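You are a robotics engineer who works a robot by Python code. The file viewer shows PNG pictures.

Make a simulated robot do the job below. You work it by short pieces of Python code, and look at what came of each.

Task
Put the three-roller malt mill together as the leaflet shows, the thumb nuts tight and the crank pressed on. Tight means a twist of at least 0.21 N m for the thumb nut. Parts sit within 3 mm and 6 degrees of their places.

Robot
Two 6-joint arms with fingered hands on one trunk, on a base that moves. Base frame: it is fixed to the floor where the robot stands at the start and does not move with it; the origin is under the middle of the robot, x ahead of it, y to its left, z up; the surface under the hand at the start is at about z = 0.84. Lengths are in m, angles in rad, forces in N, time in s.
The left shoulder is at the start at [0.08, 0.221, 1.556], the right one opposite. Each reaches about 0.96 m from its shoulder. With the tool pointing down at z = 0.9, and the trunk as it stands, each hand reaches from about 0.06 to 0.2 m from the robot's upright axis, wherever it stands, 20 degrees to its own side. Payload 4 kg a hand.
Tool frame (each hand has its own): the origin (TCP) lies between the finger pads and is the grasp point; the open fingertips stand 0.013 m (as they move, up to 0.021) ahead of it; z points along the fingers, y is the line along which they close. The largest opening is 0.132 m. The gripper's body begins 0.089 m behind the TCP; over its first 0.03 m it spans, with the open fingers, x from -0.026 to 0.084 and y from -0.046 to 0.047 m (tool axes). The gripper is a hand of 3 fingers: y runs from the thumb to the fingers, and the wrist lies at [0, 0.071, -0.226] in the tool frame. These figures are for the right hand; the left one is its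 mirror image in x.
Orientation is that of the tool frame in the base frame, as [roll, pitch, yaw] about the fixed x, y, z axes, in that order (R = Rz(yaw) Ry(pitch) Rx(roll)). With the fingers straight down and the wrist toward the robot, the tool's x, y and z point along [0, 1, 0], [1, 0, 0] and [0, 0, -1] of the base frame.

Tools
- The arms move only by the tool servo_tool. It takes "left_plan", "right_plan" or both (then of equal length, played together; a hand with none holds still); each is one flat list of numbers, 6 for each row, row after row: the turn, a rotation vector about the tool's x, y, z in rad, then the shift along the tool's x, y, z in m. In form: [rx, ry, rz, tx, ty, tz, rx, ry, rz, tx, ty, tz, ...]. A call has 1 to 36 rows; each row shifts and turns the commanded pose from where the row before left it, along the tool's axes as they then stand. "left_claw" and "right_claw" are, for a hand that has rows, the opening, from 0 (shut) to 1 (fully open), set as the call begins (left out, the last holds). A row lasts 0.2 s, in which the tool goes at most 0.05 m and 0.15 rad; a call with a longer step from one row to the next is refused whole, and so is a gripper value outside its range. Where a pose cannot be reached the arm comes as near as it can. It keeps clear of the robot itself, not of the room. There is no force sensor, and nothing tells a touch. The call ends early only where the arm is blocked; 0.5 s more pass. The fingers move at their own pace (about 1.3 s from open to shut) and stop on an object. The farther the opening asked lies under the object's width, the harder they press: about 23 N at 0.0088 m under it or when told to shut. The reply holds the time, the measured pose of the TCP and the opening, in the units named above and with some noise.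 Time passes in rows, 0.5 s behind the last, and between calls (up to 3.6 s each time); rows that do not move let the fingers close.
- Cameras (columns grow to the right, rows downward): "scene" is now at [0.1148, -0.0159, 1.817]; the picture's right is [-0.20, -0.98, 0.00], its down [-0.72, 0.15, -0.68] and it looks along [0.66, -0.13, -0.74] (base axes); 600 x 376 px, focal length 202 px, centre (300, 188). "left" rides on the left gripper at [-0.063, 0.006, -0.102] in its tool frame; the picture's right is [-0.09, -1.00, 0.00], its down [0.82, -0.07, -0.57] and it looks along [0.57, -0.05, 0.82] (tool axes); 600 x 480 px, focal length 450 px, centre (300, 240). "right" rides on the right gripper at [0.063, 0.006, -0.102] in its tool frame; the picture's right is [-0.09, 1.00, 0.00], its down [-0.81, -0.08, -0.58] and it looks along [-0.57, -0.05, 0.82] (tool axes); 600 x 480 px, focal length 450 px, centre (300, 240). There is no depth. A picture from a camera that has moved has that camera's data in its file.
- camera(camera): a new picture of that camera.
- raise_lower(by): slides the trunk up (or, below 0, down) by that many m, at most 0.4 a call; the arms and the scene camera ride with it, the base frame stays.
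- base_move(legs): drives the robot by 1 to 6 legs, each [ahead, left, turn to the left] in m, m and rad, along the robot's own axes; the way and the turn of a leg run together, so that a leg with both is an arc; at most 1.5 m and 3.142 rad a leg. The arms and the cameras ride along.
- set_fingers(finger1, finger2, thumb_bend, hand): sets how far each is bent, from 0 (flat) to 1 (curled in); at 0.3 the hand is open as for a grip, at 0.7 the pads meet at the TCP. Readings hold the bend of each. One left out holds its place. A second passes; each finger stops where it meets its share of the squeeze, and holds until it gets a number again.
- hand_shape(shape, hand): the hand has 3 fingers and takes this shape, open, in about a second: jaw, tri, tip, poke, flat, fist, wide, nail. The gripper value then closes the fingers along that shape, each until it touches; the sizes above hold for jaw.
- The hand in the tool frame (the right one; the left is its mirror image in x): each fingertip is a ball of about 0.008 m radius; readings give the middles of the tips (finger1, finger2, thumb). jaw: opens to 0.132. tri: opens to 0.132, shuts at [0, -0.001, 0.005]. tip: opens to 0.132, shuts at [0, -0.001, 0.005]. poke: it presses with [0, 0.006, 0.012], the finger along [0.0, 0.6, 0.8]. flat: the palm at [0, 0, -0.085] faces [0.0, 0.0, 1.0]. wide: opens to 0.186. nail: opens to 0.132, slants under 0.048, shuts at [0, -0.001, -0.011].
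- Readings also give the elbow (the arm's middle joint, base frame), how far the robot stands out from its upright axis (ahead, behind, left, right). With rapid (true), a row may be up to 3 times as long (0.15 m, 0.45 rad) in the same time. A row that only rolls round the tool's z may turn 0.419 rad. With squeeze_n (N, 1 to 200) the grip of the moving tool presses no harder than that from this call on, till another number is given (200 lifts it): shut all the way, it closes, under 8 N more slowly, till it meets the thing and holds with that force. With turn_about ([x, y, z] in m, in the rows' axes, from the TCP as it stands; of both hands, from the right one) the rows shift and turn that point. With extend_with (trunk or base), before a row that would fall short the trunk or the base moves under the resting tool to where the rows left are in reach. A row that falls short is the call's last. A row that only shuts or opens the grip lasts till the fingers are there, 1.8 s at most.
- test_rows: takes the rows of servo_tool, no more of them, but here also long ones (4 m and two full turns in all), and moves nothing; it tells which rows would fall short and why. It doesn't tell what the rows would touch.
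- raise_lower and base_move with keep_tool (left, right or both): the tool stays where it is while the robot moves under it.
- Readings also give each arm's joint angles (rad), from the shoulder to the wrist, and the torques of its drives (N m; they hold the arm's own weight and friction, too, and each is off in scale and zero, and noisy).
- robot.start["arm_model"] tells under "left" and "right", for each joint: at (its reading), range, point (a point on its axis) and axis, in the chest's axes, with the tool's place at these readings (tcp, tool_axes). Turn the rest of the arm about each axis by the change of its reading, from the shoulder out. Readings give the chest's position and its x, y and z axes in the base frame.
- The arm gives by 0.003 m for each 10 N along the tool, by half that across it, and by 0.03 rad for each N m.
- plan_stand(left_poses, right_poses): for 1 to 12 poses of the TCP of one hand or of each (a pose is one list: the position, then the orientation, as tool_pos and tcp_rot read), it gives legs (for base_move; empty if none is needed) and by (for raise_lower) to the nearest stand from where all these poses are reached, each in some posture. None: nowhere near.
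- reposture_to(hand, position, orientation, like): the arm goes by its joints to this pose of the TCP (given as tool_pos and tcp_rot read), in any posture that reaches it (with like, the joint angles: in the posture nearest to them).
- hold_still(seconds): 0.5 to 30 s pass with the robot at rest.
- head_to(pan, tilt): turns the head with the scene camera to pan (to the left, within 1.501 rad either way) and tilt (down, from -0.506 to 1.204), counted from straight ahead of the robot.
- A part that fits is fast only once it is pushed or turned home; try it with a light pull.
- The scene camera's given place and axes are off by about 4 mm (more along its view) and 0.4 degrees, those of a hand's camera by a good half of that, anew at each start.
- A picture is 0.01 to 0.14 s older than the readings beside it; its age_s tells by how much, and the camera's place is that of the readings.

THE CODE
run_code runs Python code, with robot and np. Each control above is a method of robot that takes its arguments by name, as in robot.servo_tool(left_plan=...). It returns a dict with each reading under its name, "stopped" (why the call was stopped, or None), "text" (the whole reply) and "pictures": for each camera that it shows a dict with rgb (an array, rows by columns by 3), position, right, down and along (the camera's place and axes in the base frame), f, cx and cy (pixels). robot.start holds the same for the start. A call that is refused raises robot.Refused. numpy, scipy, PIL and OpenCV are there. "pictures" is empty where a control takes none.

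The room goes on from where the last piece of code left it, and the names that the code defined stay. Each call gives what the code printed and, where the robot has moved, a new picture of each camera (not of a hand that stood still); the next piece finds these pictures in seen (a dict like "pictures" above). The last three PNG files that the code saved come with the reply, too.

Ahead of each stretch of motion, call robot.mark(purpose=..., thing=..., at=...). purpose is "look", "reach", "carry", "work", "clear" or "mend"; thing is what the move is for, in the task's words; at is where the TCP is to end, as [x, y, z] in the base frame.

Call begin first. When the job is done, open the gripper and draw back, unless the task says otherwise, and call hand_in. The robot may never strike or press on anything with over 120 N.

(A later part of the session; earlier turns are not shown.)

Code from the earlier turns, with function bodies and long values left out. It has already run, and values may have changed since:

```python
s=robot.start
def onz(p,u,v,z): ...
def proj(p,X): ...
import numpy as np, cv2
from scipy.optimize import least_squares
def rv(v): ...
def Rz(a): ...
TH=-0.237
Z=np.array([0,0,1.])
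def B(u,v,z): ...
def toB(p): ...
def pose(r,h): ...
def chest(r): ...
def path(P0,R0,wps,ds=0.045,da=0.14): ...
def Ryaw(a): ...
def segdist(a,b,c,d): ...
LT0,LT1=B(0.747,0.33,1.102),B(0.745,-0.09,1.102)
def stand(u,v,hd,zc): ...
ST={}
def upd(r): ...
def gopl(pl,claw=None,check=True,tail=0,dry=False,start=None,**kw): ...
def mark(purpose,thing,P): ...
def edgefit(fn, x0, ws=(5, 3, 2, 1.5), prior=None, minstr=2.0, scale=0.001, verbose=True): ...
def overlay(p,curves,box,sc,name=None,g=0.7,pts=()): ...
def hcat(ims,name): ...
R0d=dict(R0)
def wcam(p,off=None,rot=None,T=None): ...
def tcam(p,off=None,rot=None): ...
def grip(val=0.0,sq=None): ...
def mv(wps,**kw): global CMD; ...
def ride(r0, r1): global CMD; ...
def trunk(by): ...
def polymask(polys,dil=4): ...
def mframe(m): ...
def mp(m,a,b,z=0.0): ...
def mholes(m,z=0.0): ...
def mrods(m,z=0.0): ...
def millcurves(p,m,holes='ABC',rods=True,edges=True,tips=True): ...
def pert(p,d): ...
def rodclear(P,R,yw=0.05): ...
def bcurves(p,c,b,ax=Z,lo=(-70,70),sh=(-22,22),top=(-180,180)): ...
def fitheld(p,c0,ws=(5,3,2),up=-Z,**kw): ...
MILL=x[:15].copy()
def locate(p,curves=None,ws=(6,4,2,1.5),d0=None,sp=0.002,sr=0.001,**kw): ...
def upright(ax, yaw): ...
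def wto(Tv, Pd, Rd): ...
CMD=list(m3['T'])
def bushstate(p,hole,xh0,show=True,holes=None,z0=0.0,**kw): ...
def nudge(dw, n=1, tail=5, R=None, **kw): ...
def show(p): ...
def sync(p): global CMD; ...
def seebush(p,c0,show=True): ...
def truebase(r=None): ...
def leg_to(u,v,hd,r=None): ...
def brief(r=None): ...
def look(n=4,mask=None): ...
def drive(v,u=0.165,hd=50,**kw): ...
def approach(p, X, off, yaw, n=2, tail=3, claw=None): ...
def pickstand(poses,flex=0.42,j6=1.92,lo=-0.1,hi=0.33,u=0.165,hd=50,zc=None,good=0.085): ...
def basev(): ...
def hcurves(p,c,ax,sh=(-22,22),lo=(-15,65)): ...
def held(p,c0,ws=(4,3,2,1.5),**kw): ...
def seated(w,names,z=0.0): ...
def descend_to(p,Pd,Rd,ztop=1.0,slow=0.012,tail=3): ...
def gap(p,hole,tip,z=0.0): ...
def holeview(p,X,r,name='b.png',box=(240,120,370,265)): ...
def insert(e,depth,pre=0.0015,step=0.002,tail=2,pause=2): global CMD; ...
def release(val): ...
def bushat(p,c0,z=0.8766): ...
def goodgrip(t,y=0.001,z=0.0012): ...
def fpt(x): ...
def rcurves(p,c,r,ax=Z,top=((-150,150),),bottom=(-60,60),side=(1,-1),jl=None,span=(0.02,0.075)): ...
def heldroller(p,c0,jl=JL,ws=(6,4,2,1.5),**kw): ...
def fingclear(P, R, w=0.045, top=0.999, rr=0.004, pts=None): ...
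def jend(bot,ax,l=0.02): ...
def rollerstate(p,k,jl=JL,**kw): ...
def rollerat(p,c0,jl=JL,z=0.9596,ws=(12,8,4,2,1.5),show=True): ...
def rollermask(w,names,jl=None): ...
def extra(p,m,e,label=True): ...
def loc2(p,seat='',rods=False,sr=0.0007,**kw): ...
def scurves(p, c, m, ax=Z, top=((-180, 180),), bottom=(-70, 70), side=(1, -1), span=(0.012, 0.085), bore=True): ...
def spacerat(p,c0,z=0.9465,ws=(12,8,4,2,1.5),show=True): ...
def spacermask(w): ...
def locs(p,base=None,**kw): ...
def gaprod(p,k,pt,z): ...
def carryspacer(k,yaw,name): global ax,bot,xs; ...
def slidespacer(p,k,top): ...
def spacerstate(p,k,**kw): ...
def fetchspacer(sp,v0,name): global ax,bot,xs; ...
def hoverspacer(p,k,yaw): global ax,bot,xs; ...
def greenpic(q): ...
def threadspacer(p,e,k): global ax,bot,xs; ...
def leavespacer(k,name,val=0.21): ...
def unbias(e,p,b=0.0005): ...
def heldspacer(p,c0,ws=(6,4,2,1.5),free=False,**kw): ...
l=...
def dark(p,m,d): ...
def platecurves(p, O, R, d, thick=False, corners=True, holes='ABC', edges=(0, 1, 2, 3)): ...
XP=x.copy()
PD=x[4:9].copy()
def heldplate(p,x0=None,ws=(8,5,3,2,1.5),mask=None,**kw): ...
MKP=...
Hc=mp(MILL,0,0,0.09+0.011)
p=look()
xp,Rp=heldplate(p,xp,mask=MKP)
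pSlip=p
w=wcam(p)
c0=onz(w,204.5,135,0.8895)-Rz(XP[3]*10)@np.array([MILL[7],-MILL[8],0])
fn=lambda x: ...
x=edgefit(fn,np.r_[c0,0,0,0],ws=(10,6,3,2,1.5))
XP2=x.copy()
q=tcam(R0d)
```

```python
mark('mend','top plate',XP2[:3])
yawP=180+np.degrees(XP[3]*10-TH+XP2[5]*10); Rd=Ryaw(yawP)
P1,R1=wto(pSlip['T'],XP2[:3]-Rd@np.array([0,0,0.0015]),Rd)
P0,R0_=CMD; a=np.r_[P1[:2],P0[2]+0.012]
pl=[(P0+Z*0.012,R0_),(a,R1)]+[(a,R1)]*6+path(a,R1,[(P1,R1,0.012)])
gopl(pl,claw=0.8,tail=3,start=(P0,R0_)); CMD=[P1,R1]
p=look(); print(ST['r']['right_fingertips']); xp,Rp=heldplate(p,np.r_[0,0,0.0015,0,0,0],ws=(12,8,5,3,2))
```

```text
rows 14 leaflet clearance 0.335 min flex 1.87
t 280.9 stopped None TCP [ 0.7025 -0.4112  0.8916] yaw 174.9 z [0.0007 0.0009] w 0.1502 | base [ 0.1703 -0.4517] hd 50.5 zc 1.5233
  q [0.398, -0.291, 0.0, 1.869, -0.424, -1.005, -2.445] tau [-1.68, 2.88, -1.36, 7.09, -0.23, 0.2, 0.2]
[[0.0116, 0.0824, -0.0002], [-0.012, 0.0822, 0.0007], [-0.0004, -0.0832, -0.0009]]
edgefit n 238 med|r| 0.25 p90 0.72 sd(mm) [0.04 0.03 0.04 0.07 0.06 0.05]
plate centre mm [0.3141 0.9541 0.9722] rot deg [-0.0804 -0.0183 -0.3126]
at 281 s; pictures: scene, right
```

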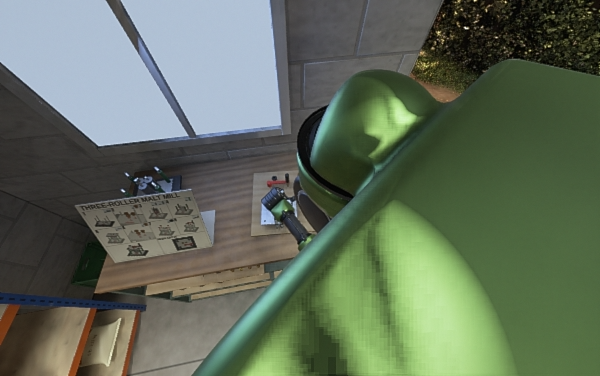

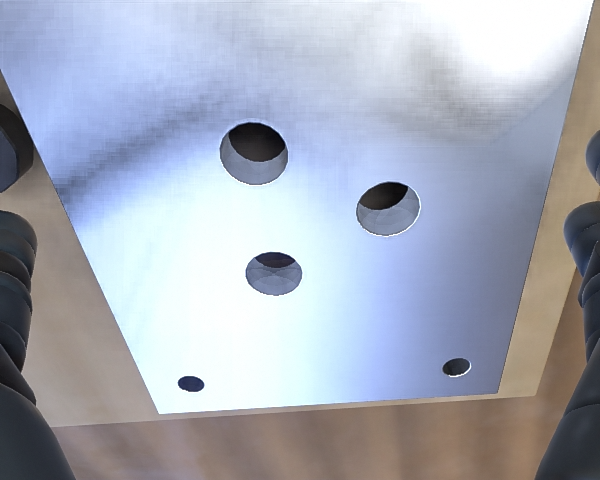

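```python
import inspect
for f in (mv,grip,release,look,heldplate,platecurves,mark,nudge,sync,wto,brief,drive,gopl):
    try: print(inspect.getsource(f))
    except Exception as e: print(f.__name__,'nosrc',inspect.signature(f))
s=robot.camera(camera='scene'); r=robot.camera(camera='right')
print(r['text'])
from PIL import Image
Image.fromarray(s['pictures']['scene']['rgb']).resize((1200,752)).save('s.png')
Image.fromarray(r['pictures']['right']['rgb']).resize((1200,960)).save('r.png')
```

```text
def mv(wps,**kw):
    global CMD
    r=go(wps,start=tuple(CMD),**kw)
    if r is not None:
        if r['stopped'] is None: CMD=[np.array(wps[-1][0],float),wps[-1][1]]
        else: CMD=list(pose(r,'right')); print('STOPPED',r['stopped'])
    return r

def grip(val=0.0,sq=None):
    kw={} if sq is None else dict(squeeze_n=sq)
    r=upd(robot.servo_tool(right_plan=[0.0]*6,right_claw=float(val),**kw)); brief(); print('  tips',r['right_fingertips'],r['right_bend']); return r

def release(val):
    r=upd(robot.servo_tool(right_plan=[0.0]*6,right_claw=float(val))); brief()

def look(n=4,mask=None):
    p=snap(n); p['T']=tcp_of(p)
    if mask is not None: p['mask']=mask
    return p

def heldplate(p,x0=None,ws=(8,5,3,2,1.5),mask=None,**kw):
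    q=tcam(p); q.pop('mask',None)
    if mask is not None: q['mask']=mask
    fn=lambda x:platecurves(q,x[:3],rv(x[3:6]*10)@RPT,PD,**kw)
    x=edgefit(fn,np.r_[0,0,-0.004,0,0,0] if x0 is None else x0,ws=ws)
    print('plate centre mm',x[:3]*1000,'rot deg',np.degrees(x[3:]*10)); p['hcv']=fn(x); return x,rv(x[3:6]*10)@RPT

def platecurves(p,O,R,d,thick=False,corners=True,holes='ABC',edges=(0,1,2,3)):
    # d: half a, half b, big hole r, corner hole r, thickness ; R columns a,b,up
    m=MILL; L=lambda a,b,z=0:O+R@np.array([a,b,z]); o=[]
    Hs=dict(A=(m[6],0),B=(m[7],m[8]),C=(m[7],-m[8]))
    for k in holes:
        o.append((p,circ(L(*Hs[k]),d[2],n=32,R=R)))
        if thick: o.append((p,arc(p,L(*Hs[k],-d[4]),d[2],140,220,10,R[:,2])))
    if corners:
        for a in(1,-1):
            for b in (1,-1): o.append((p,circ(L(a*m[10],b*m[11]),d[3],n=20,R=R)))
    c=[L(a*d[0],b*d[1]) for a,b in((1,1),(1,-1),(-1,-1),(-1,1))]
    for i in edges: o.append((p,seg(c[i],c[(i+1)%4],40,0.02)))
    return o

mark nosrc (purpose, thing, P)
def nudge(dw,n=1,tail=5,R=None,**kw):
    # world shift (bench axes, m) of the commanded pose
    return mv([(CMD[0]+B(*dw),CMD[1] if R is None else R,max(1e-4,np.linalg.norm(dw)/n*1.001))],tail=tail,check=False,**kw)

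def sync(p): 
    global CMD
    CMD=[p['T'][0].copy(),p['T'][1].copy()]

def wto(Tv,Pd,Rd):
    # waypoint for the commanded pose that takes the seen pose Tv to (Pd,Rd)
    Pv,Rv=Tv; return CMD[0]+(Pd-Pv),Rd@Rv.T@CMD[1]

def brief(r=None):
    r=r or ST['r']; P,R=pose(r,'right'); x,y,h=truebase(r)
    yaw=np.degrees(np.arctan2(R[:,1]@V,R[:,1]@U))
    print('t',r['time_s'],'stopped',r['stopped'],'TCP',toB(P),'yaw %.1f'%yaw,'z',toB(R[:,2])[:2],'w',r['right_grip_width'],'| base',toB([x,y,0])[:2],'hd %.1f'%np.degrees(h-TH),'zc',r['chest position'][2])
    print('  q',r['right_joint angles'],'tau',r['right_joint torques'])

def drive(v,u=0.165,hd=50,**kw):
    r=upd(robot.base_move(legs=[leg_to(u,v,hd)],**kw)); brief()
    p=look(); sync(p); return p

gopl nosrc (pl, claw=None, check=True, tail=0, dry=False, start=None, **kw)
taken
at 281 s; pictures: s.png, r.png
```

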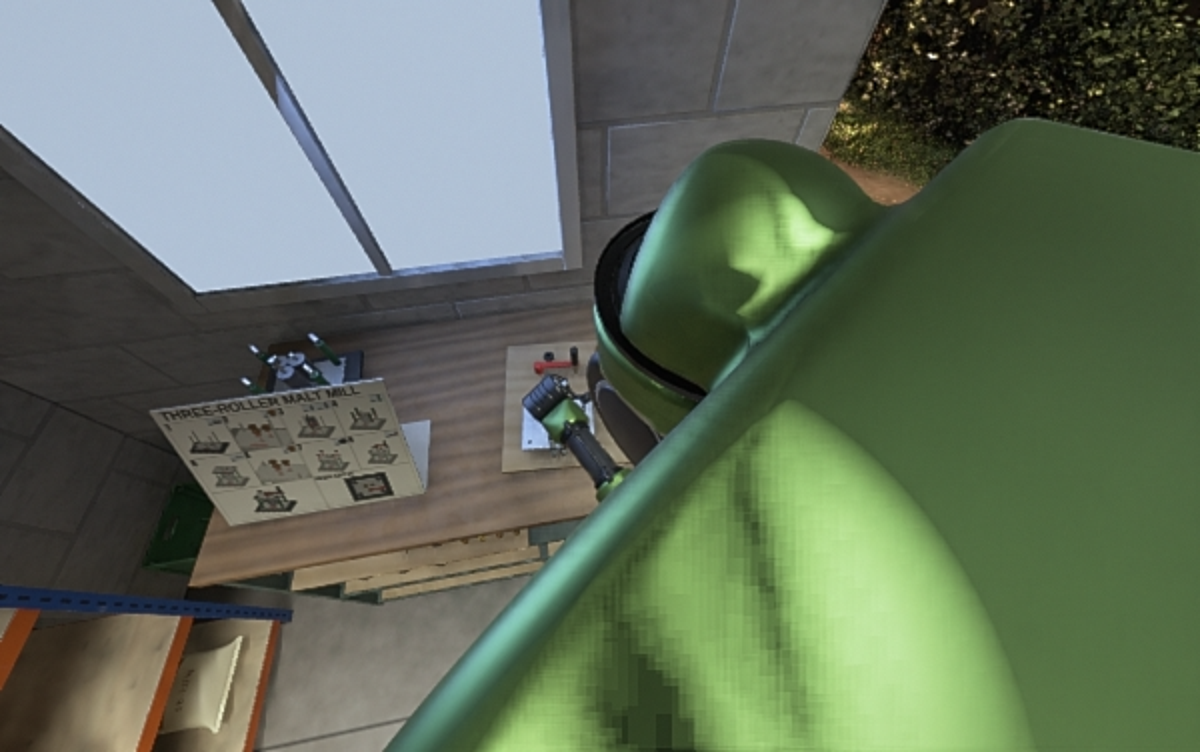

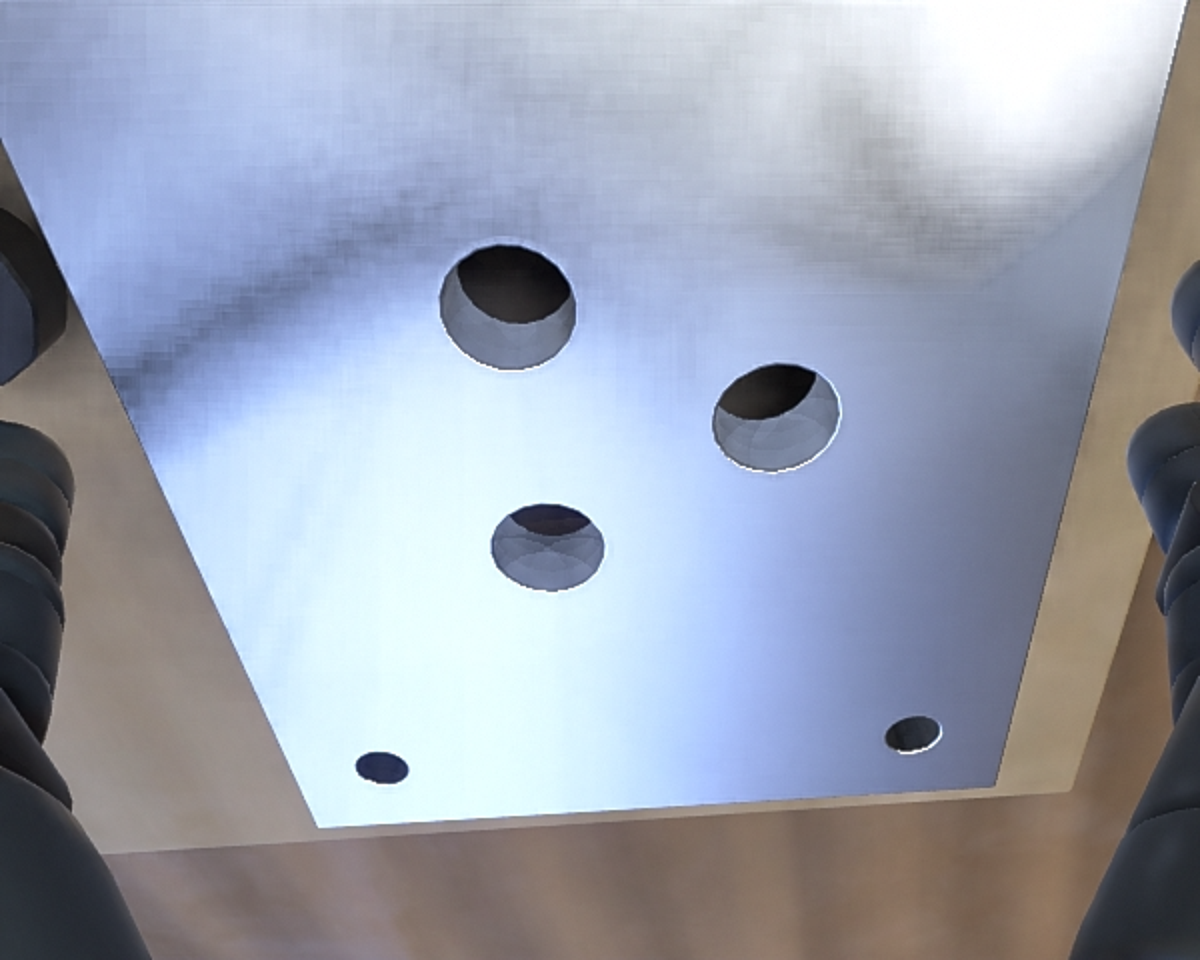

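```python
print(ST['r']['right_fingertips'],ST['r']['right_bend'])
mark('mend','top plate',CMD[0])
r=grip(0.64,200)
p=look(); xp,Rp=heldplate(p,xp,mask=MKP); show(p)
```

```text
[[0.0116, 0.0824, -0.0002], [-0.012, 0.0822, 0.0007], [-0.0004, -0.0832, -0.0009]] [0.23, 0.23, 0.31]
t 282.9 stopped None TCP [ 0.7026 -0.4112  0.8916] yaw 174.9 z [0.0007 0.0009] w 0.1251 | base [ 0.1697 -0.4518] hd 50.5 zc 1.5233
  q [0.4, -0.29, 0.0, 1.868, -0.424, -1.004, -2.447] tau [-1.45, 4.13, -1.13, 7.08, -0.5, 0.67, 0.25]
  tips [[0.0118, 0.0729, 0.0042], [-0.0113, 0.0721, 0.0051], [-0.0003, -0.0697, 0.0052]] [0.31, 0.31, 0.33]
edgefit n 222 med|r| 0.26 p90 0.62 sd(mm) [0.04 0.03 0.05 0.07 0.06 0.05]
plate centre mm [0.2342 1.1616 0.976 ] rot deg [-0.0705 -0.0138 -0.2882]
Traceback (most recent call last):
  File "code96", line 4, in <module>
    p=look(); xp,Rp=heldplate(p,xp,mask=MKP); show(p)
                                              ~~~~^^^
  File "code36", line 5, in show
    def show(p): print('cmd',toB(CMD[0]),'read',toB(p['T'][0]),'seen',toB(p['Tv'][0]),'cmd-seen mm',toB(CMD[0]-p['Tv'][0])*1000)
                                                                          ~^^^^^^
KeyError: 'Tv'
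at 283 s; pictures: scene, right
```

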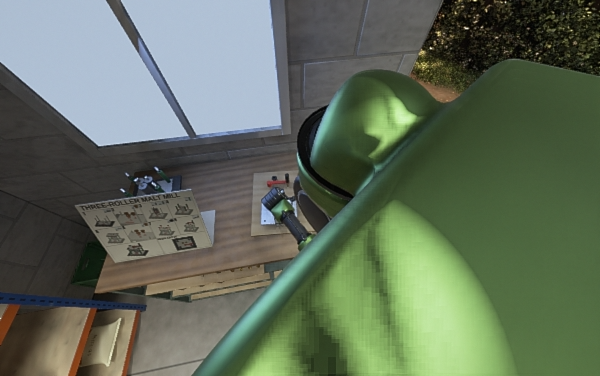

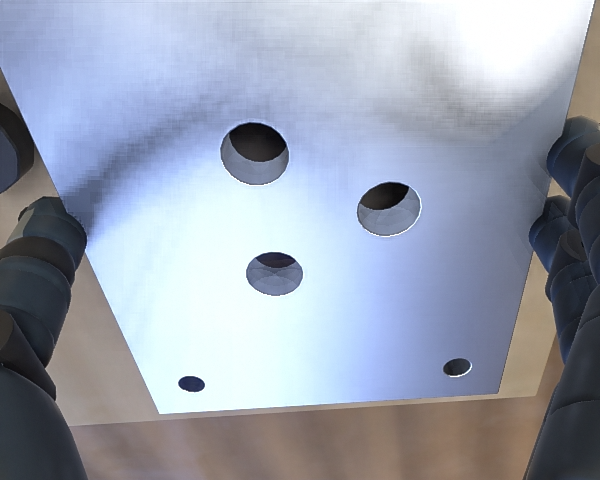

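```python
T0=p['T']; tau0=np.mean([robot.camera(camera='right').get('right_joint torques',ST['r']['right_joint torques']) for i in range(4)],0); print(tau0)
mark('carry','top plate',CMD[0]+[0,0,0.008])
r=nudge((0,0,0.008),n=4,tail=1); brief(); print(r['right_fingertips'])
p=look(); xp1,Rp=heldplate(p,xp,mask=MKP); print(toB(p['T'][0]-T0[0])*1000)
tau1=np.mean([robot.camera(camera='right').get('right_joint torques',ST['r']['right_joint torques']) for i in range(4)],0); print(tau1)
```

```text
[-1.45  4.13 -1.13  7.08 -0.5   0.67  0.25]
t 284.5 stopped None TCP [ 0.7029 -0.4118  0.9004] yaw 174.9 z [0.0057 0.0015] w 0.1107 | base [ 0.1701 -0.4517] hd 50.5 zc 1.5233
  q [0.4, -0.297, 0.0, 1.899, -0.421, -1.023, -2.457] tau [-1.39, 3.34, -0.79, 6.94, -0.14, 0.26, 0.2]
t 284.5 stopped None TCP [ 0.7029 -0.4118  0.9004] yaw 174.9 z [0.0057 0.0015] w 0.1107 | base [ 0.1701 -0.4517] hd 50.5 zc 1.5233
  q [0.4, -0.297, 0.0, 1.899, -0.421, -1.023, -2.457] tau [-1.39, 3.34, -0.79, 6.94, -0.14, 0.26, 0.2]
[[0.0117, 0.0597, 0.006], [-0.0115, 0.0592, 0.0074], [0.0004, -0.0576, 0.0064]]
edgefit n 67 med|r| 0.30 p90 1.47 sd(mm) [0.28 0.19 0.21 0.25 0.23 0.34]
plate centre mm [-0.6145  3.0913 -1.6851] rot deg [1.8019 4.7607 2.4901]
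[-0.7817 -0.6316  9.1281]
[-1.39  3.34 -0.79  6.94 -0.14  0.26  0.2 ]
at 285 s; pictures: scene, right
```

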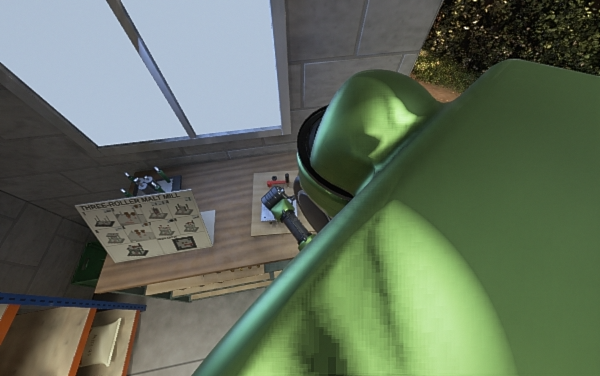

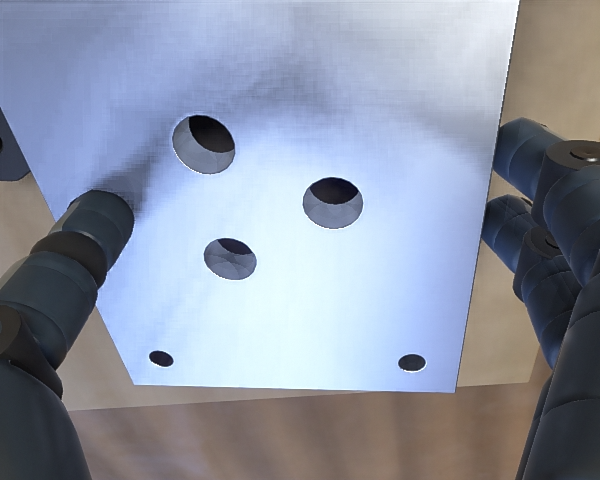

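```python
def platefit_multi(p,x0,grid=None,mask=None):
    best=None
    for dy in (-0.018,-0.014,-0.01):
      for rz in (-3,0,3):
       for rx in (0,3):
        x=np.array(x0,float); x[1]=dy; x[2]=0.008; x[5]=np.radians(rz)/10; x[3]=np.radians(rx)/10
        import io,contextlib
        buf=io.StringIO()
        with contextlib.redirect_stdout(buf):
            xx,RR=heldplate(p,x,ws=(16,12,8,5,3,2,1.5),mask=mask)
        print(dy,rz,rx,buf.getvalue().replace('\n',' | '))
platefit_multi(p,xp)
Image.fromarray(p['rgb'].astype(np.uint8)).resize((1200,960)).save('r.png')
```

```text
-0.018 -3 0 edgefit n 230 med|r| 0.22 p90 0.59 sd(mm) [0.04 0.03 0.05 0.07 0.06 0.05] | plate centre mm [  0.1235 -13.6047   9.1017] rot deg [-5.7504  0.0516 -0.0586] | 
-0.018 -3 3 edgefit n 230 med|r| 0.22 p90 0.59 sd(mm) [0.04 0.03 0.05 0.07 0.06 0.05] | plate centre mm [  0.1239 -13.6051   9.1012] rot deg [-5.7512  0.052  -0.0592] | 
-0.018 0 0 edgefit n 230 med|r| 0.22 p90 0.59 sd(mm) [0.04 0.03 0.05 0.07 0.06 0.05] | plate centre mm [  0.1236 -13.6047   9.1016] rot deg [-5.7503  0.0516 -0.0586] | 
-0.018 0 3 edgefit n 158 med|r| 0.61 p90 1.80 sd(mm) [0.06 0.04 0.1  0.17 0.11 0.13] | plate centre mm [  1.6038 -13.2231   4.9801] rot deg [ 0.9342 -0.8232  1.4793] | 
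-0.018 3 0 edgefit n 230 med|r| 0.22 p90 0.59 sd(mm) [0.04 0.03 0.05 0.07 0.06 0.05] | plate centre mm [  0.1239 -13.6052   9.1014] rot deg [-5.751   0.0514 -0.0592] | 
-0.018 3 3 edgefit n 229 med|r| 0.22 p90 0.59 sd(mm) [0.04 0.03 0.05 0.07 0.06 0.05] | plate centre mm [  0.1265 -13.6066   9.0961] rot deg [-5.7515  0.0534 -0.0603] | 
-0.014 -3 0 edgefit n 230 med|r| 0.22 p90 0.59 sd(mm) [0.04 0.03 0.05 0.07 0.06 0.05] | plate centre mm [  0.1248 -13.6045   9.0998] rot deg [-5.7506  0.052  -0.0588] | 
-0.014 -3 3 edgefit n 230 med|r| 0.22 p90 0.59 sd(mm) [0.04 0.03 0.05 0.07 0.06 0.05] | plate centre mm [  0.1247 -13.6044   9.1   ] rot deg [-5.7507  0.052  -0.0588] | 
-0.014 0 0 edgefit n 230 med|r| 0.22 p90 0.59 sd(mm) [0.04 0.03 0.05 0.07 0.06 0.05] | plate centre mm [  0.1234 -13.6046   9.1018] rot deg [-5.7501  0.0514 -0.0587] | 
-0.014 0 3 edgefit n 230 med|r| 0.22 p90 0.59 sd(mm) [0.04 0.03 0.05 0.07 0.06 0.05] | plate centre mm [  0.1246 -13.6043   9.1   ] rot deg [-5.7506  0.052  -0.0588] | 
-0.014 3 0 edgefit n 230 med|r| 0.22 p90 0.59 sd(mm) [0.04 0.03 0.05 0.07 0.06 0.05] | plate centre mm [  0.1235 -13.6046   9.1017] rot deg [-5.7503  0.0516 -0.0587] | 
-0.014 3 3 edgefit n 230 med|r| 0.22 p90 0.59 sd(mm) [0.04 0.03 0.05 0.07 0.06 0.05] | plate centre mm [  0.1233 -13.6046   9.1019] rot deg [-5.7501  0.0514 -0.0586] | 
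-0.01 -3 0 edgefit n 230 med|r| 0.22 p90 0.59 sd(mm) [0.04 0.03 0.05 0.07 0.06 0.05] | plate centre mm [  0.1242 -13.6051   9.101 ] rot deg [-5.7507  0.0517 -0.0589] | 
-0.01 -3 3 edgefit n 230 med|r| 0.22 p90 0.59 sd(mm) [0.04 0.03 0.05 0.07 0.06 0.05] | plate centre mm [  0.1243 -13.605    9.101 ] rot deg [-5.7508  0.0516 -0.0589] | 
-0.01 0 0 edgefit n 230 med|r| 0.22 p90 0.59 sd(mm) [0.04 0.03 0.05 0.07 0.06 0.05] | plate centre mm [  0.1236 -13.6048   9.1016] rot deg [-5.7503  0.0515 -0.0585] | 
-0.01 0 3 edgefit n 230 med|r| 0.22 p90 0.59 sd(mm) [0.04 0.03 0.05 0.07 0.06 0.05] | plate centre mm [  0.1243 -13.6046   9.1004] rot deg [-5.7515  0.0523 -0.0593] | 
-0.01 3 0 edgefit n 230 med|r| 0.22 p90 0.59 sd(mm) [0.04 0.03 0.05 0.07 0.06 0.05] | plate centre mm [  0.1239 -13.605    9.1013] rot deg [-5.7507  0.0514 -0.0587] | 
-0.01 3 3 edgefit n 230 med|r| 0.22 p90 0.59 sd(mm) [0.04 0.03 0.05 0.07 0.06 0.05] | plate centre mm [  0.1245 -13.6046   9.1001] rot deg [-5.7517  0.0525 -0.0594] |
at 285 s; pictures: r.png
```

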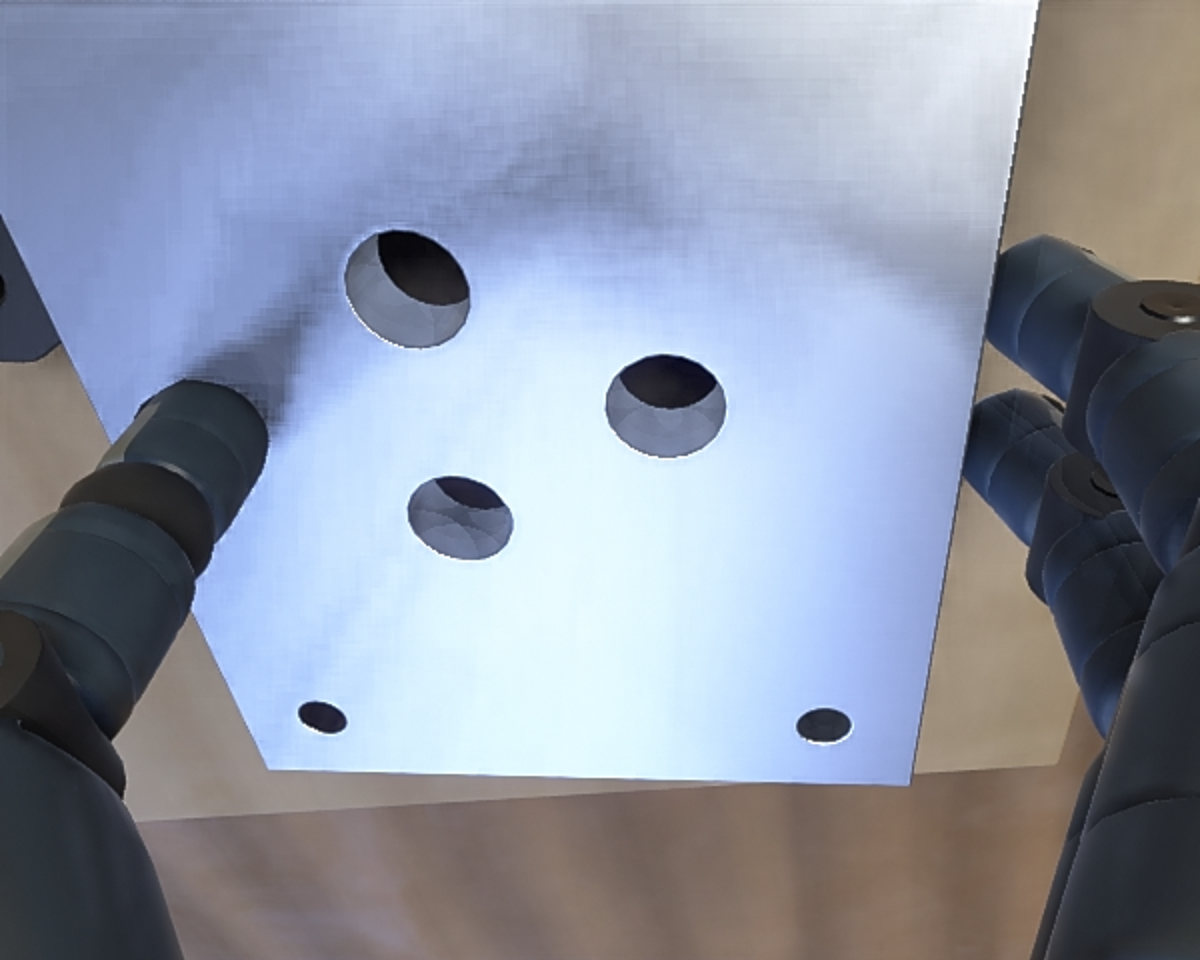

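```python
import inspect
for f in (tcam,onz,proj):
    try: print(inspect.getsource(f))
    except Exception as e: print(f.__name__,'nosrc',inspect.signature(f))
xpt=np.array([0.0001235,-0.0136047,0.0091017,np.radians(-5.7503)/10,np.radians(0.0516)/10,np.radians(-0.0586)/10]); ptilt=p
import cv2
def planeview(q,x0,ys=(-0.11,0.11),zs=(-0.09,0.03),sc=5000):
    Y,Z=np.meshgrid(np.arange(ys[0],ys[1],1/sc),np.arange(zs[0],zs[1],1/sc))
    P=np.stack([np.full_like(Y,x0),Y,Z],-1)-q['position']
    d=P@q['along']; u=q['cx']+q['f']*(P@q['right'])/d; v=q['cy']+q['f']*(P@q['down'])/d
    im=cv2.remap(np.asarray(q['rgb'],np.float32),u.astype(np.float32),v.astype(np.float32),cv2.INTER_CUBIC)
    im=(255*(np.clip(im,0,255)/255)**0.55).astype(np.uint8).copy()
    for y in np.arange(-0.1,0.101,0.02): cv2.line(im,(int((y-ys[0])*sc),0),(int((y-ys[0])*sc),im.shape[0]),(255,255,0) if abs(y)>1e-6 else (255,0,0),1)
    for z in np.arange(-0.08,0.021,0.02): cv2.line(im,(0,int((z-zs[0])*sc)),(im.shape[1],int((z-zs[0])*sc)),(255,255,0) if abs(z)>1e-6 else (255,0,0),1)
    return im
q=tcam(p); print({k:v for k,v in q.items() if k not in('rgb','mask') and np.size(v)<10 and k!='T'})
Image.fromarray(np.vstack([planeview(q,0.0),planeview(q,0.012)])).save('a.png')
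l=robot.camera(camera='left')['pictures']['left']
ql=dict(rgb=l['rgb'],position=np.array([-0.063,0.006,-0.102]),right=np.array([-0.09,-1,0.]),down=np.array([0.82,-0.07,-0.57]),along=np.array([0.57,-0.05,0.82]),f=450,cx=300,cy=240)
Image.fromarray(np.vstack([planeview(ql,0.0),planeview(ql,-0.012)])).save('b.png')
print(ST['r']['left_fingertips'],ST['r']['left_bend'],ST['r']['left_grip_width'])
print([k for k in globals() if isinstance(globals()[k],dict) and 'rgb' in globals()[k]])
```

```text
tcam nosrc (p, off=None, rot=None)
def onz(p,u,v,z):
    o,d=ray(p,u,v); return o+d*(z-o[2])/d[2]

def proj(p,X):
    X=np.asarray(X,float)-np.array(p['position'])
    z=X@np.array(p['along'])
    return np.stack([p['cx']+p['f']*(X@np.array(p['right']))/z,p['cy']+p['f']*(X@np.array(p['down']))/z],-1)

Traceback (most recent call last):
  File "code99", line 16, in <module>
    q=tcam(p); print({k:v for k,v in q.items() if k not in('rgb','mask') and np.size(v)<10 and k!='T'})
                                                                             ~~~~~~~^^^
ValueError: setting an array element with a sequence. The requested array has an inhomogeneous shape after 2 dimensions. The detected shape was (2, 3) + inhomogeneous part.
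at 285 s; pictures: none, as the robot has not moved
```

```python
q=tcam(p); print([(k,q[k]) for k in ('position','right','down','along','f')])
Image.fromarray(np.vstack([planeview(q,0.0),planeview(q,0.012)])).save('a.png')
l=robot.camera(camera='left')['pictures']['left']
ql=dict(rgb=l['rgb'],position=np.array([-0.063,0.006,-0.102]),right=np.array([-0.09,-1,0.]),down=np.array([0.82,-0.07,-0.57]),along=np.array([0.57,-0.05,0.82]),f=450,cx=300,cy=240)
Image.fromarray(np.vstack([planeview(ql,0.0),planeview(ql,-0.012)])).save('b.png')
print(ST['r']['left_fingertips'],ST['r']['left_bend'],ST['r']['left_grip_width'])
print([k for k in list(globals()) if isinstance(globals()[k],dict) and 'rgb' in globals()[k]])
```

```text
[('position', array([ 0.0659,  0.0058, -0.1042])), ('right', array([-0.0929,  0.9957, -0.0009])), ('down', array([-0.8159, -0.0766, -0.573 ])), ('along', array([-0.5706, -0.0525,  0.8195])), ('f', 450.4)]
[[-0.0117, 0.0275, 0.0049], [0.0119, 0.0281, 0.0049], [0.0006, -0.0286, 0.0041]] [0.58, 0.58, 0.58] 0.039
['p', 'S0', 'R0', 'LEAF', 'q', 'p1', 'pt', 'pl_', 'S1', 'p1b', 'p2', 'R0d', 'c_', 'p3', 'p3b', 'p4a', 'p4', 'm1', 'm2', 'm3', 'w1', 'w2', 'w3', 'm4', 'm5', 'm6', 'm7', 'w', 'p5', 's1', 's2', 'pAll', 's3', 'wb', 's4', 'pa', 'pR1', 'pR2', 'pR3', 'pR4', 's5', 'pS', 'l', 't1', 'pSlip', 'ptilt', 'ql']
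at 285 s; pictures: a.png, b.png
```

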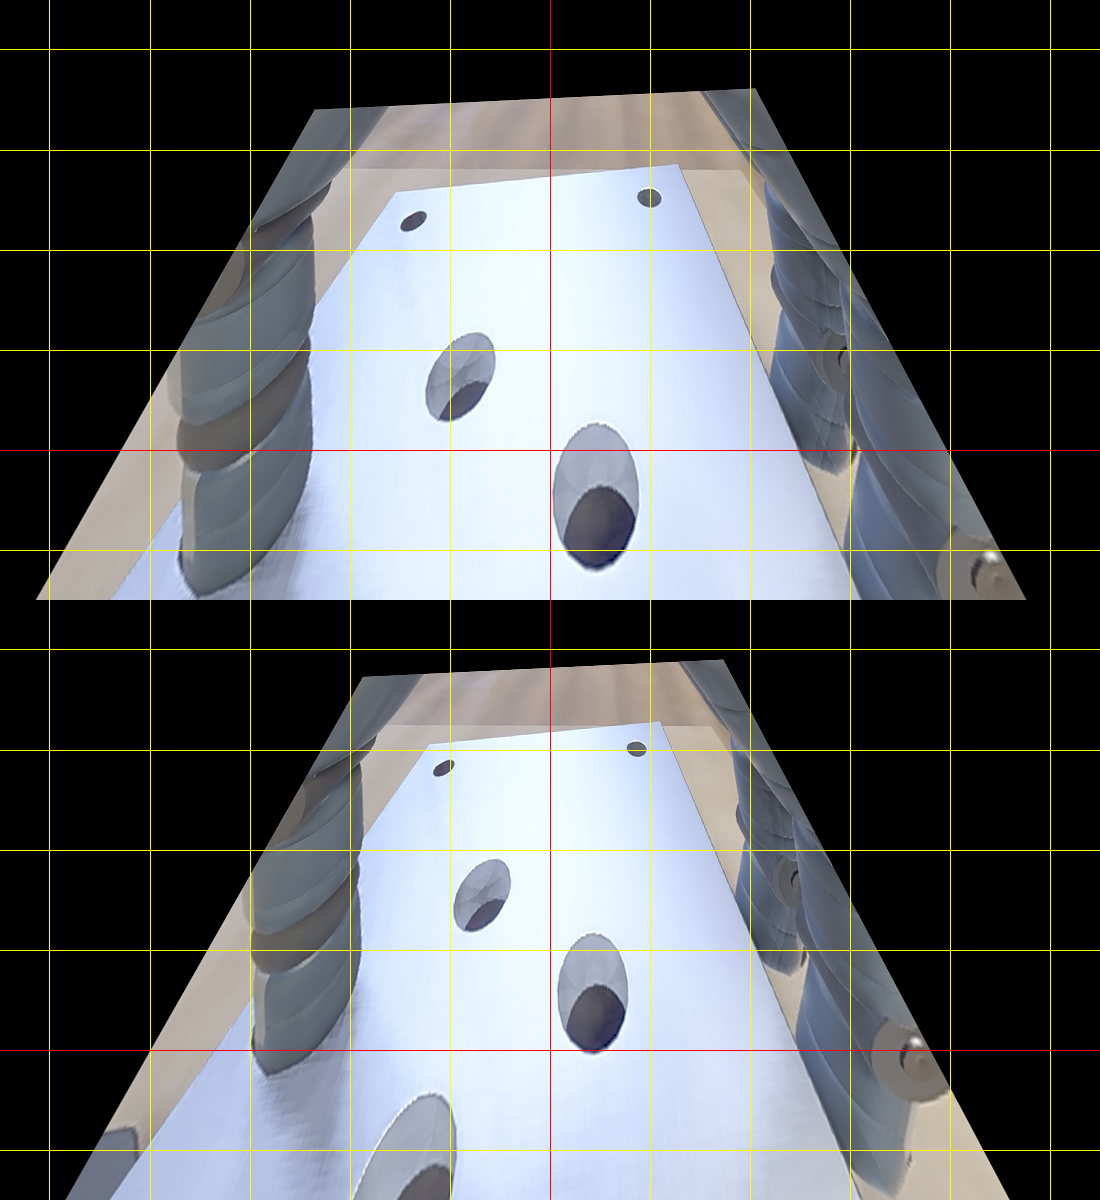

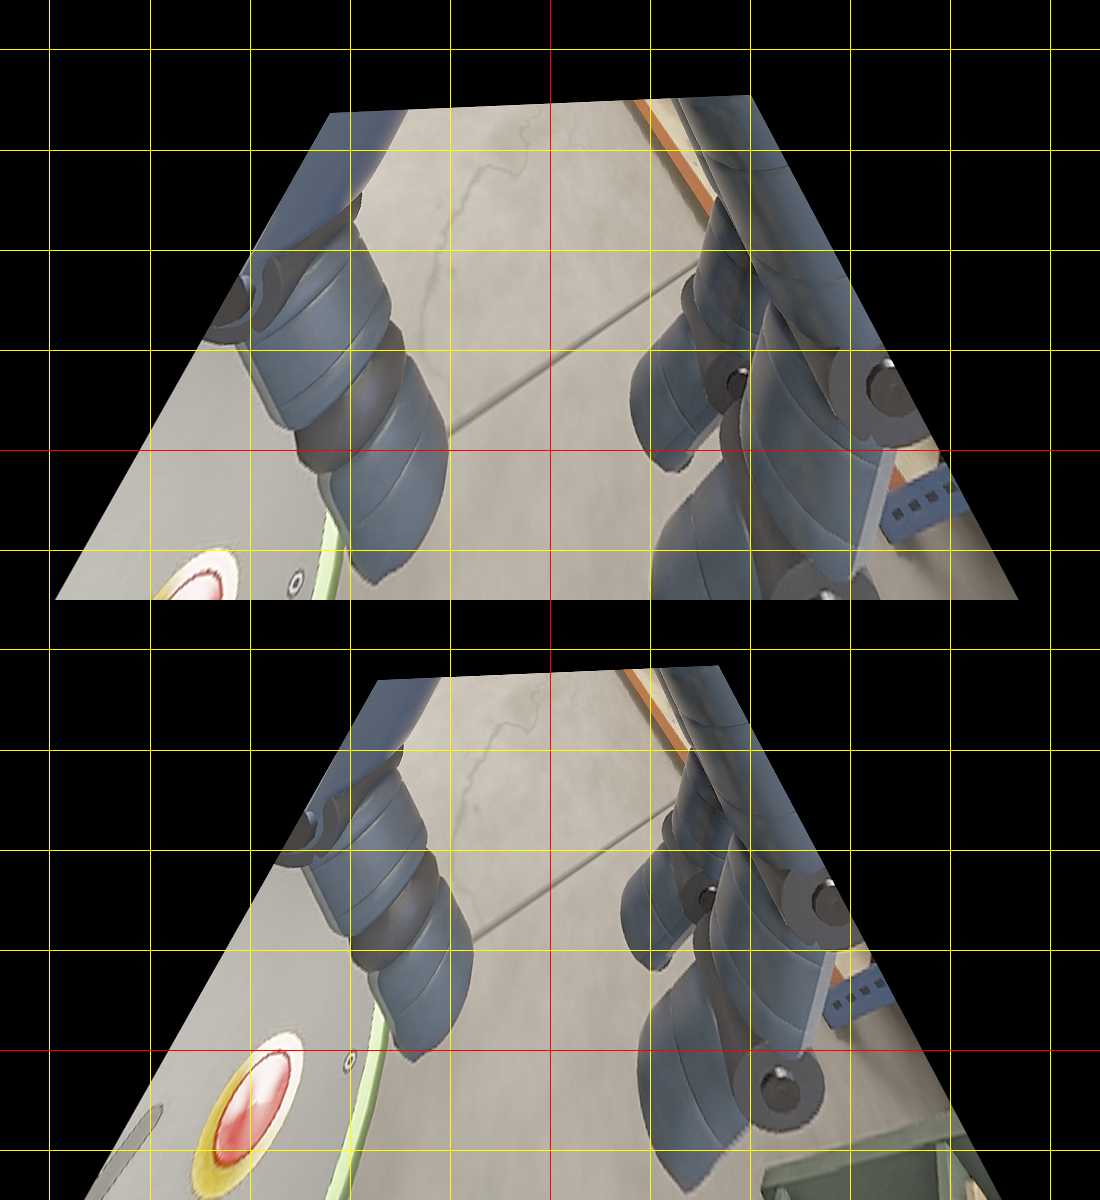

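```python
from scipy.spatial.transform import Rotation as Rot, Slerp
HS=('left','right')
def ab(ang):
    t=np.radians(ang); return B(np.cos(t),np.sin(t),0),B(-np.sin(t),np.cos(t),0)
def Rpinch(h,ang,th=50):
    a,b=ab(ang); i=b if h=='right' else -b; t=np.radians(th)
    z=i*np.sin(t)-Z*np.cos(t); y=i*np.cos(t)+Z*np.sin(t); return np.stack([np.cross(y,z),y,z],1)
STAG=0.018
def pinchpose(h,O,ang,st,ht,w=0.031,th=50,stag=STAG):
    # O: plate top centre; thumb ball centre st inside the short edge, ht above the plate's bottom face
    a,b=ab(ang); sg=1 if h=='left' else -1; R=Rpinch(h,ang,th)
    T=O+sg*stag*a+sg*b*(PD[1]-st)+Z*(ht-0.014)
    return T-R@np.array([0,-(w/2+0.009),0.004]),R
AM=robot.start['arm_model']
def fk2(h,q,C=None,Rc=None):
    m=AM[h]; Rr=np.eye(3); t=np.zeros(3); pts=[]
    for i in range(7):
        pt_=np.array(m['point'][i]); pts.append(Rr@pt_+t); ax=np.array(m['axis'][i])
        if np.linalg.norm(ax)<0.5: continue
        Ri=Rot.from_rotvec(ax/np.linalg.norm(ax)*(q[i]-m['at'][i])).as_matrix()
        t=Rr@(pt_-Ri@pt_)+t; Rr=Rr@Ri
    A=np.array(m['tool_axes']).T; u_,_,v_=np.linalg.svd(A); A=u_@v_
    P=Rr@np.array(m['tcp'])+t; R=Rr@A; pts=np.array(pts)
    if C is not None: return C+Rc@P,Rc@R,C+pts@Rc.T
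    return P,R,pts
def ik2(h,P,R,C,Rc,q0):
    idx=[0,1,3,4,5,6]; rg=np.array(AM[h]['range'])[idx]
    def f(x):
        q=np.zeros(7); q[idx]=x; p_,r_,_=fk2(h,q,C,Rc); return np.r_[p_-P,0.3*Rot.from_matrix(r_@R.T).as_rotvec()]
    s=least_squares(f,np.clip(np.array(q0)[idx],rg[:,0]+1e-3,rg[:,1]-1e-3),bounds=(rg[:,0],rg[:,1])); q=np.zeros(7); q[idx]=s.x
    return q,np.linalg.norm(s.fun)
r=ST['r']; C,Rc=chest(r)
for h in HS:
    P,R,_=fk2(h,r[h+'_joint angles'],C,Rc); P0,R0=pose(r,h); print(h,(P-P0)*1000,Rot.from_matrix(R@R0.T).as_rotvec())
print(PD,MILL,toB(LT0),toB(LT1))
OP=B(0.7165,-0.4125,0.8903); OM=B(0.9228,0.2222,0.979)
def chk(h,P,R,C,Rc,q0=(0,0.5,0,1.2,0,-1.5,-1.6)):
    q,e=ik2(h,P,R,C,Rc,q0); _,_,pts=fk2(h,q,C,Rc)
    print('  ',h,toB(P),'q',q,'err %.4f'%e,'leaf %.3f'%segdist(pts[3],pts[5],LT0,LT1),'elbow',toB(pts[3]),'wrist',toB(pts[5])); return q
for zc in (1.385,1.40):
  print('zc',zc)
  for h in HS:
    chk(h,*pinchpose(h,OP,-4.9,0.003,-0.01),*stand(0.17,-0.452,0,zc))
    for dz in (0,0.045,0.09): chk(h,*pinchpose(h,OM+[0,0,dz],4.9,0.003,-0.01),*stand(0.17,0.222,0,zc))
```

```text
left [-2.673  -1.4384  1.3079] [ 0.0006 -0.0007  0.0004]
right [-2.1869 -0.9566  1.8438] [ 0.0008 -0.002  -0.0004]
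[0.0647 0.0847 0.0084 0.0047 0.0142] [ 0.9228  0.2222  0.0085  0.8747  0.0647  0.0847 -0.0228  0.0109  0.0195  0.0083  0.048   0.068   0.0038  0.1241  0.003 ] [0.747 0.33  1.102] [ 0.745 -0.09   1.102]
zc 1.385
   left [ 0.7403 -0.3453  0.8876] q [ 0.0253  0.3485  0.      1.4471  0.1788 -1.8145 -1.6397] err 0.0000 leaf 0.129 elbow [ 0.4096 -0.227   1.0465] wrist [ 0.7512 -0.2184  1.0868]
   left [0.9348 0.2925 0.9763] q [-0.0345  1.0098  0.      0.541   0.1736 -1.5334 -1.4554] err 0.0000 leaf 0.135 elbow [0.5828 0.4312 1.2192] wrist [0.9239 0.4194 1.1755]
   left [0.9348 0.2925 1.0213] q [-0.0345  0.9937  0.      0.7039  0.1745 -1.6781 -1.43  ] err 0.0000 leaf 0.150 elbow [0.5801 0.4313 1.2138] wrist [0.9239 0.4194 1.2205]
   left [0.9348 0.2925 1.0663] q [-0.0345  1.0115  0.      0.8     0.1778 -1.7901 -1.4098] err 0.0000 leaf 0.169 elbow [0.5831 0.4312 1.2197] wrist [0.9239 0.4194 1.2655]
   right [ 0.6927 -0.4797  0.8876] q [-0.1505  0.175   0.      1.6891  0.1757 -1.8227 -1.2871] err 0.0000 leaf 0.521 elbow [ 0.3476 -0.6575  1.0231] wrist [ 0.6819 -0.6067  1.0868]
   right [0.9108 0.1519 0.9763] q [-0.0352  0.9927  0.      0.5745  0.1744 -1.5796 -1.6205] err 0.0000 leaf 0.093 elbow [0.58   0.0129 1.2135] wrist [0.9217 0.0249 1.1755]
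   right [0.9108 0.1519 1.0213] q [-0.0351  0.9816  0.      0.7275  0.1763 -1.7192 -1.5957] err 0.0000 leaf 0.113 elbow [0.578  0.0128 1.2097] wrist [0.9217 0.0249 1.2205]
   right [0.9108 0.1519 1.0663] q [-0.0351  1.0011  0.      0.8202  0.1805 -1.8297 -1.5753] err 0.0000 leaf 0.137 elbow [0.5814 0.0129 1.2163] wrist [0.9217 0.0249 1.2655]
zc 1.4
   left [ 0.7403 -0.3453  0.8876] q [ 0.0253  0.3444  0.      1.4094  0.1772 -1.7733 -1.6473] err 0.0000 leaf 0.129 elbow [ 0.4082 -0.2271  1.0608] wrist [ 0.7512 -0.2184  1.0868]
   left [0.9348 0.2925 0.9763] q [-0.0345  1.0324  0.      0.4515  0.1744 -1.4676 -1.467 ] err 0.0000 leaf 0.142 elbow [0.5865 0.431  1.2419] wrist [0.9239 0.4194 1.1755]
   left [0.9348 0.2925 1.0213] q [-0.0345  0.9939  0.      0.66    0.1739 -1.6349 -1.4376] err 0.0000 leaf 0.155 elbow [0.5801 0.4313 1.2288] wrist [0.9239 0.4194 1.2205]
   left [0.9348 0.2925 1.0663] q [-0.0345  1.003   0.      0.7729  0.1765 -1.7551 -1.4162] err 0.0000 leaf 0.174 elbow [0.5817 0.4312 1.2319] wrist [0.9239 0.4194 1.2655]
   right [ 0.6927 -0.4797  0.8876] q [-0.1506  0.1685  0.      1.6535  0.174  -1.7811 -1.2946] err 0.0000 leaf 0.521 elbow [ 0.3452 -0.6578  1.0374] wrist [ 0.6819 -0.6067  1.0868]
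   right [0.9108 0.1519 0.9763] q [-0.0352  1.0103  0.      0.4954  0.1746 -1.519  -1.6312] err 0.0000 leaf 0.103 elbow [0.5829 0.013  1.2344] wrist [0.9217 0.0249 1.1755]
   right [0.9108 0.1519 1.0213] q [-0.0351  0.9807  0.      0.6855  0.1754 -1.6771 -1.6032] err 0.0000 leaf 0.121 elbow [0.5779 0.0128 1.2245] wrist [0.9217 0.0249 1.2205]
   right [0.9108 0.1519 1.0663] q [-0.0351  0.9922  0.      0.794   0.1789 -1.7951 -1.5818] err 0.0000 leaf 0.144 elbow [0.5799 0.0129 1.2283] wrist [0.9217 0.0249 1.2655]
at 285 s; pictures: none, as the robot has not moved
```

```python
def torows(P0,R0,pl):
    o=[]
    for P,R in pl:
        o+=list(Rot.from_matrix(R0.T@R).as_rotvec())+list(R0.T@(P-P0)); P0,R0=P,R
    return [float(x) for x in o]
def lin(A,Bp,n,ease=False):
    s=Slerp([0,1],Rot.from_matrix([A[1],Bp[1]])); t=np.arange(1,n+1)/n
    if ease: t=0.6*t+0.4*(0.5-0.5*np.cos(np.pi*t))
    return [(A[0]+(Bp[0]-A[0])*k,s(min(1,k)).as_matrix()) for k in t]
def brief2(r=None):
    r=r or ST['r']; x,y,hh=truebase(r)
    print('t',r['time_s'],'stopped',r['stopped'],'base',toB([x,y,0])[:2],'hd %.1f'%np.degrees(hh-TH),'zc',r['chest position'][2],'out',r['stands out'])
    for h in HS:
        P,R=pose(r,h); print(' ',h,toB(P),'w',r[h+'_grip_width'],'q',r[h+'_joint angles'],'tau',r[h+'_joint torques'])
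CL=list(pose(ST['r'],'left'))
def play2(pl,pr,lc=None,rc=None,tail=0,dry=False,**kw):
    global CL,CMD
    n=max(len(pl),len(pr))+tail
    pl=list(pl) or [tuple(CL)]; pr=list(pr) or [tuple(CMD)]
    pl=pl+[pl[-1]]*(n-len(pl)); pr=pr+[pr[-1]]*(n-len(pr))
    a=torows(*CL,pl); b=torows(*CMD,pr)
    for x in (a,b):
        m=np.array(x).reshape(-1,6); print('rows',n,'max turn %.3f shift %.3f'%(np.linalg.norm(m[:,:3],axis=1).max(),np.linalg.norm(m[:,3:],axis=1).max()),end='; ')
    print()
    if dry: print(robot.test_rows(left_plan=a,right_plan=b)['text']); return
    if lc is not None: kw['left_claw']=float(lc)
    if rc is not None: kw['right_claw']=float(rc)
    r=upd(robot.servo_tool(left_plan=a,right_plan=b,**kw)); brief2()
    if r['stopped'] is None: CL=list(pl[-1]); CMD=list(pr[-1])
    else: print('STOPPED',r['text'][:400])
    return r
r=ST['r']; C,Rc=chest(r)
C1,Rc1=stand(0.17,-0.452,0,1.523)
PLh,RLh=pinchpose('left',OP,-4.9,-0.025,0.25); PRh,RRh=pinchpose('right',OP,-4.9,-0.025,0.20)
qL=chk('left',PLh,RLh,C1,Rc1); chk('right',PRh,RRh,C1,Rc1); qR=chk('right',PRh,RRh,C,Rc)
q0=np.array(r['left_joint angles']); off=pose(r,'left')[0]-fk2('left',q0,C,Rc)[0]
n=26; t=np.arange(1,n+1)/n; t=0.7*t+0.3*(0.5-0.5*np.cos(np.pi*t))
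pl=[]
for k in t:
    P,R,pts=fk2('left',q0+(qL-q0)*k,C,Rc); pl.append((P+off,R))
print(np.array([toB(P) for P,R in pl[::2]]))
A=tuple(CMD); A1=(A[0]+[0,0,0.012],A[1]); A2=(A[0]+[0,0,0.05],A[1])
pr=lin(A,A1,6)+lin(A1,A2,3)+lin(A2,(PRh,RRh),17,True)
play2(pl,pr,dry=True)
for hd in (50,40,30,20,15,10,5,0):
    P,R,pts=fk2('left',qL,*stand(0.17,-0.452,hd,1.523)); T=P+R@np.array([0,-0.029,0.004]); print(hd,toB(T),'%.3f'%segdist(T,pts[5],LT0,LT1))
```

```text
left [ 0.7427 -0.3174  1.1476] q [ 0.0865  0.422   0.      1.6263  0.2275 -2.0071 -1.6472] err 0.0332 leaf 0.227 elbow [ 0.4334 -0.2149  1.1975] wrist [ 0.7529 -0.1872  1.322 ]
   right [ 0.6903 -0.5076  1.0976] q [-0.0866  0.2054  0.      1.851   0.1969 -2.0071 -1.3105] err 0.0065 leaf 0.581 elbow [ 0.3592 -0.663   1.1644] wrist [ 0.6777 -0.6353  1.2915]
   right [ 0.6903 -0.5076  1.0976] q [ 1.2248 -0.1889  0.      2.2393  0.2159 -2.0071 -1.7234] err 0.0341 leaf 0.550 elbow [ 0.3588 -0.5211  1.1481] wrist [ 0.6607 -0.6295  1.2726]
[[ 0.2307 -0.2186  0.6408]
 [ 0.2813 -0.2089  0.6597]
 [ 0.3333 -0.1943  0.6853]
 [ 0.3835 -0.1742  0.7178]
 [ 0.4283 -0.1489  0.7568]
 [ 0.4648 -0.119   0.8011]
 [ 0.4908 -0.0861  0.8489]
 [ 0.5053 -0.052   0.8982]
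 [ 0.5089 -0.0187  0.947 ]
 [ 0.5031  0.0122  0.9937]
 [ 0.4903  0.0393  1.0369]
 [ 0.473   0.062   1.0758]
 [ 0.4538  0.0801  1.1099]]
rows 26 max turn 0.081 shift 0.032; rows 26 max turn 0.126 shift 0.013; 
right hand would fall short: row 23, 24, 25, 26 (row 23: joint 5 at its end (1 is at the shoulder); short by 0.008 m and 0.07 rad; the last pose is in reach with the trunk moved by 0.05 m; with extend_with the robot looks for a place from which the rows are in reach)
left fingertips at the last pose, as now bent (base frame): [[0.453, -0.045, 1.143], [0.474, -0.032, 1.145], [0.447, -0.006, 1.1]]
right fingertips at the last pose, as now bent (base frame): [[0.554, -0.609, 1.14], [0.577, -0.617, 1.14], [0.541, -0.686, 1.05]]
50 [0.4355 0.0933 1.1012] 0.310
40 [0.5262 0.0389 1.1012] 0.219
30 [ 0.606  -0.0304  1.1012] 0.139
20 [ 0.6726 -0.1125  1.1012] 0.076
15 [ 0.7003 -0.1576  1.1012] 0.077
10 [ 0.7239 -0.2049  1.1012] 0.105
5 [ 0.7433 -0.2541  1.1012] 0.145
0 [ 0.7584 -0.3049  1.1012] 0.190
at 285 s; pictures: scene
```

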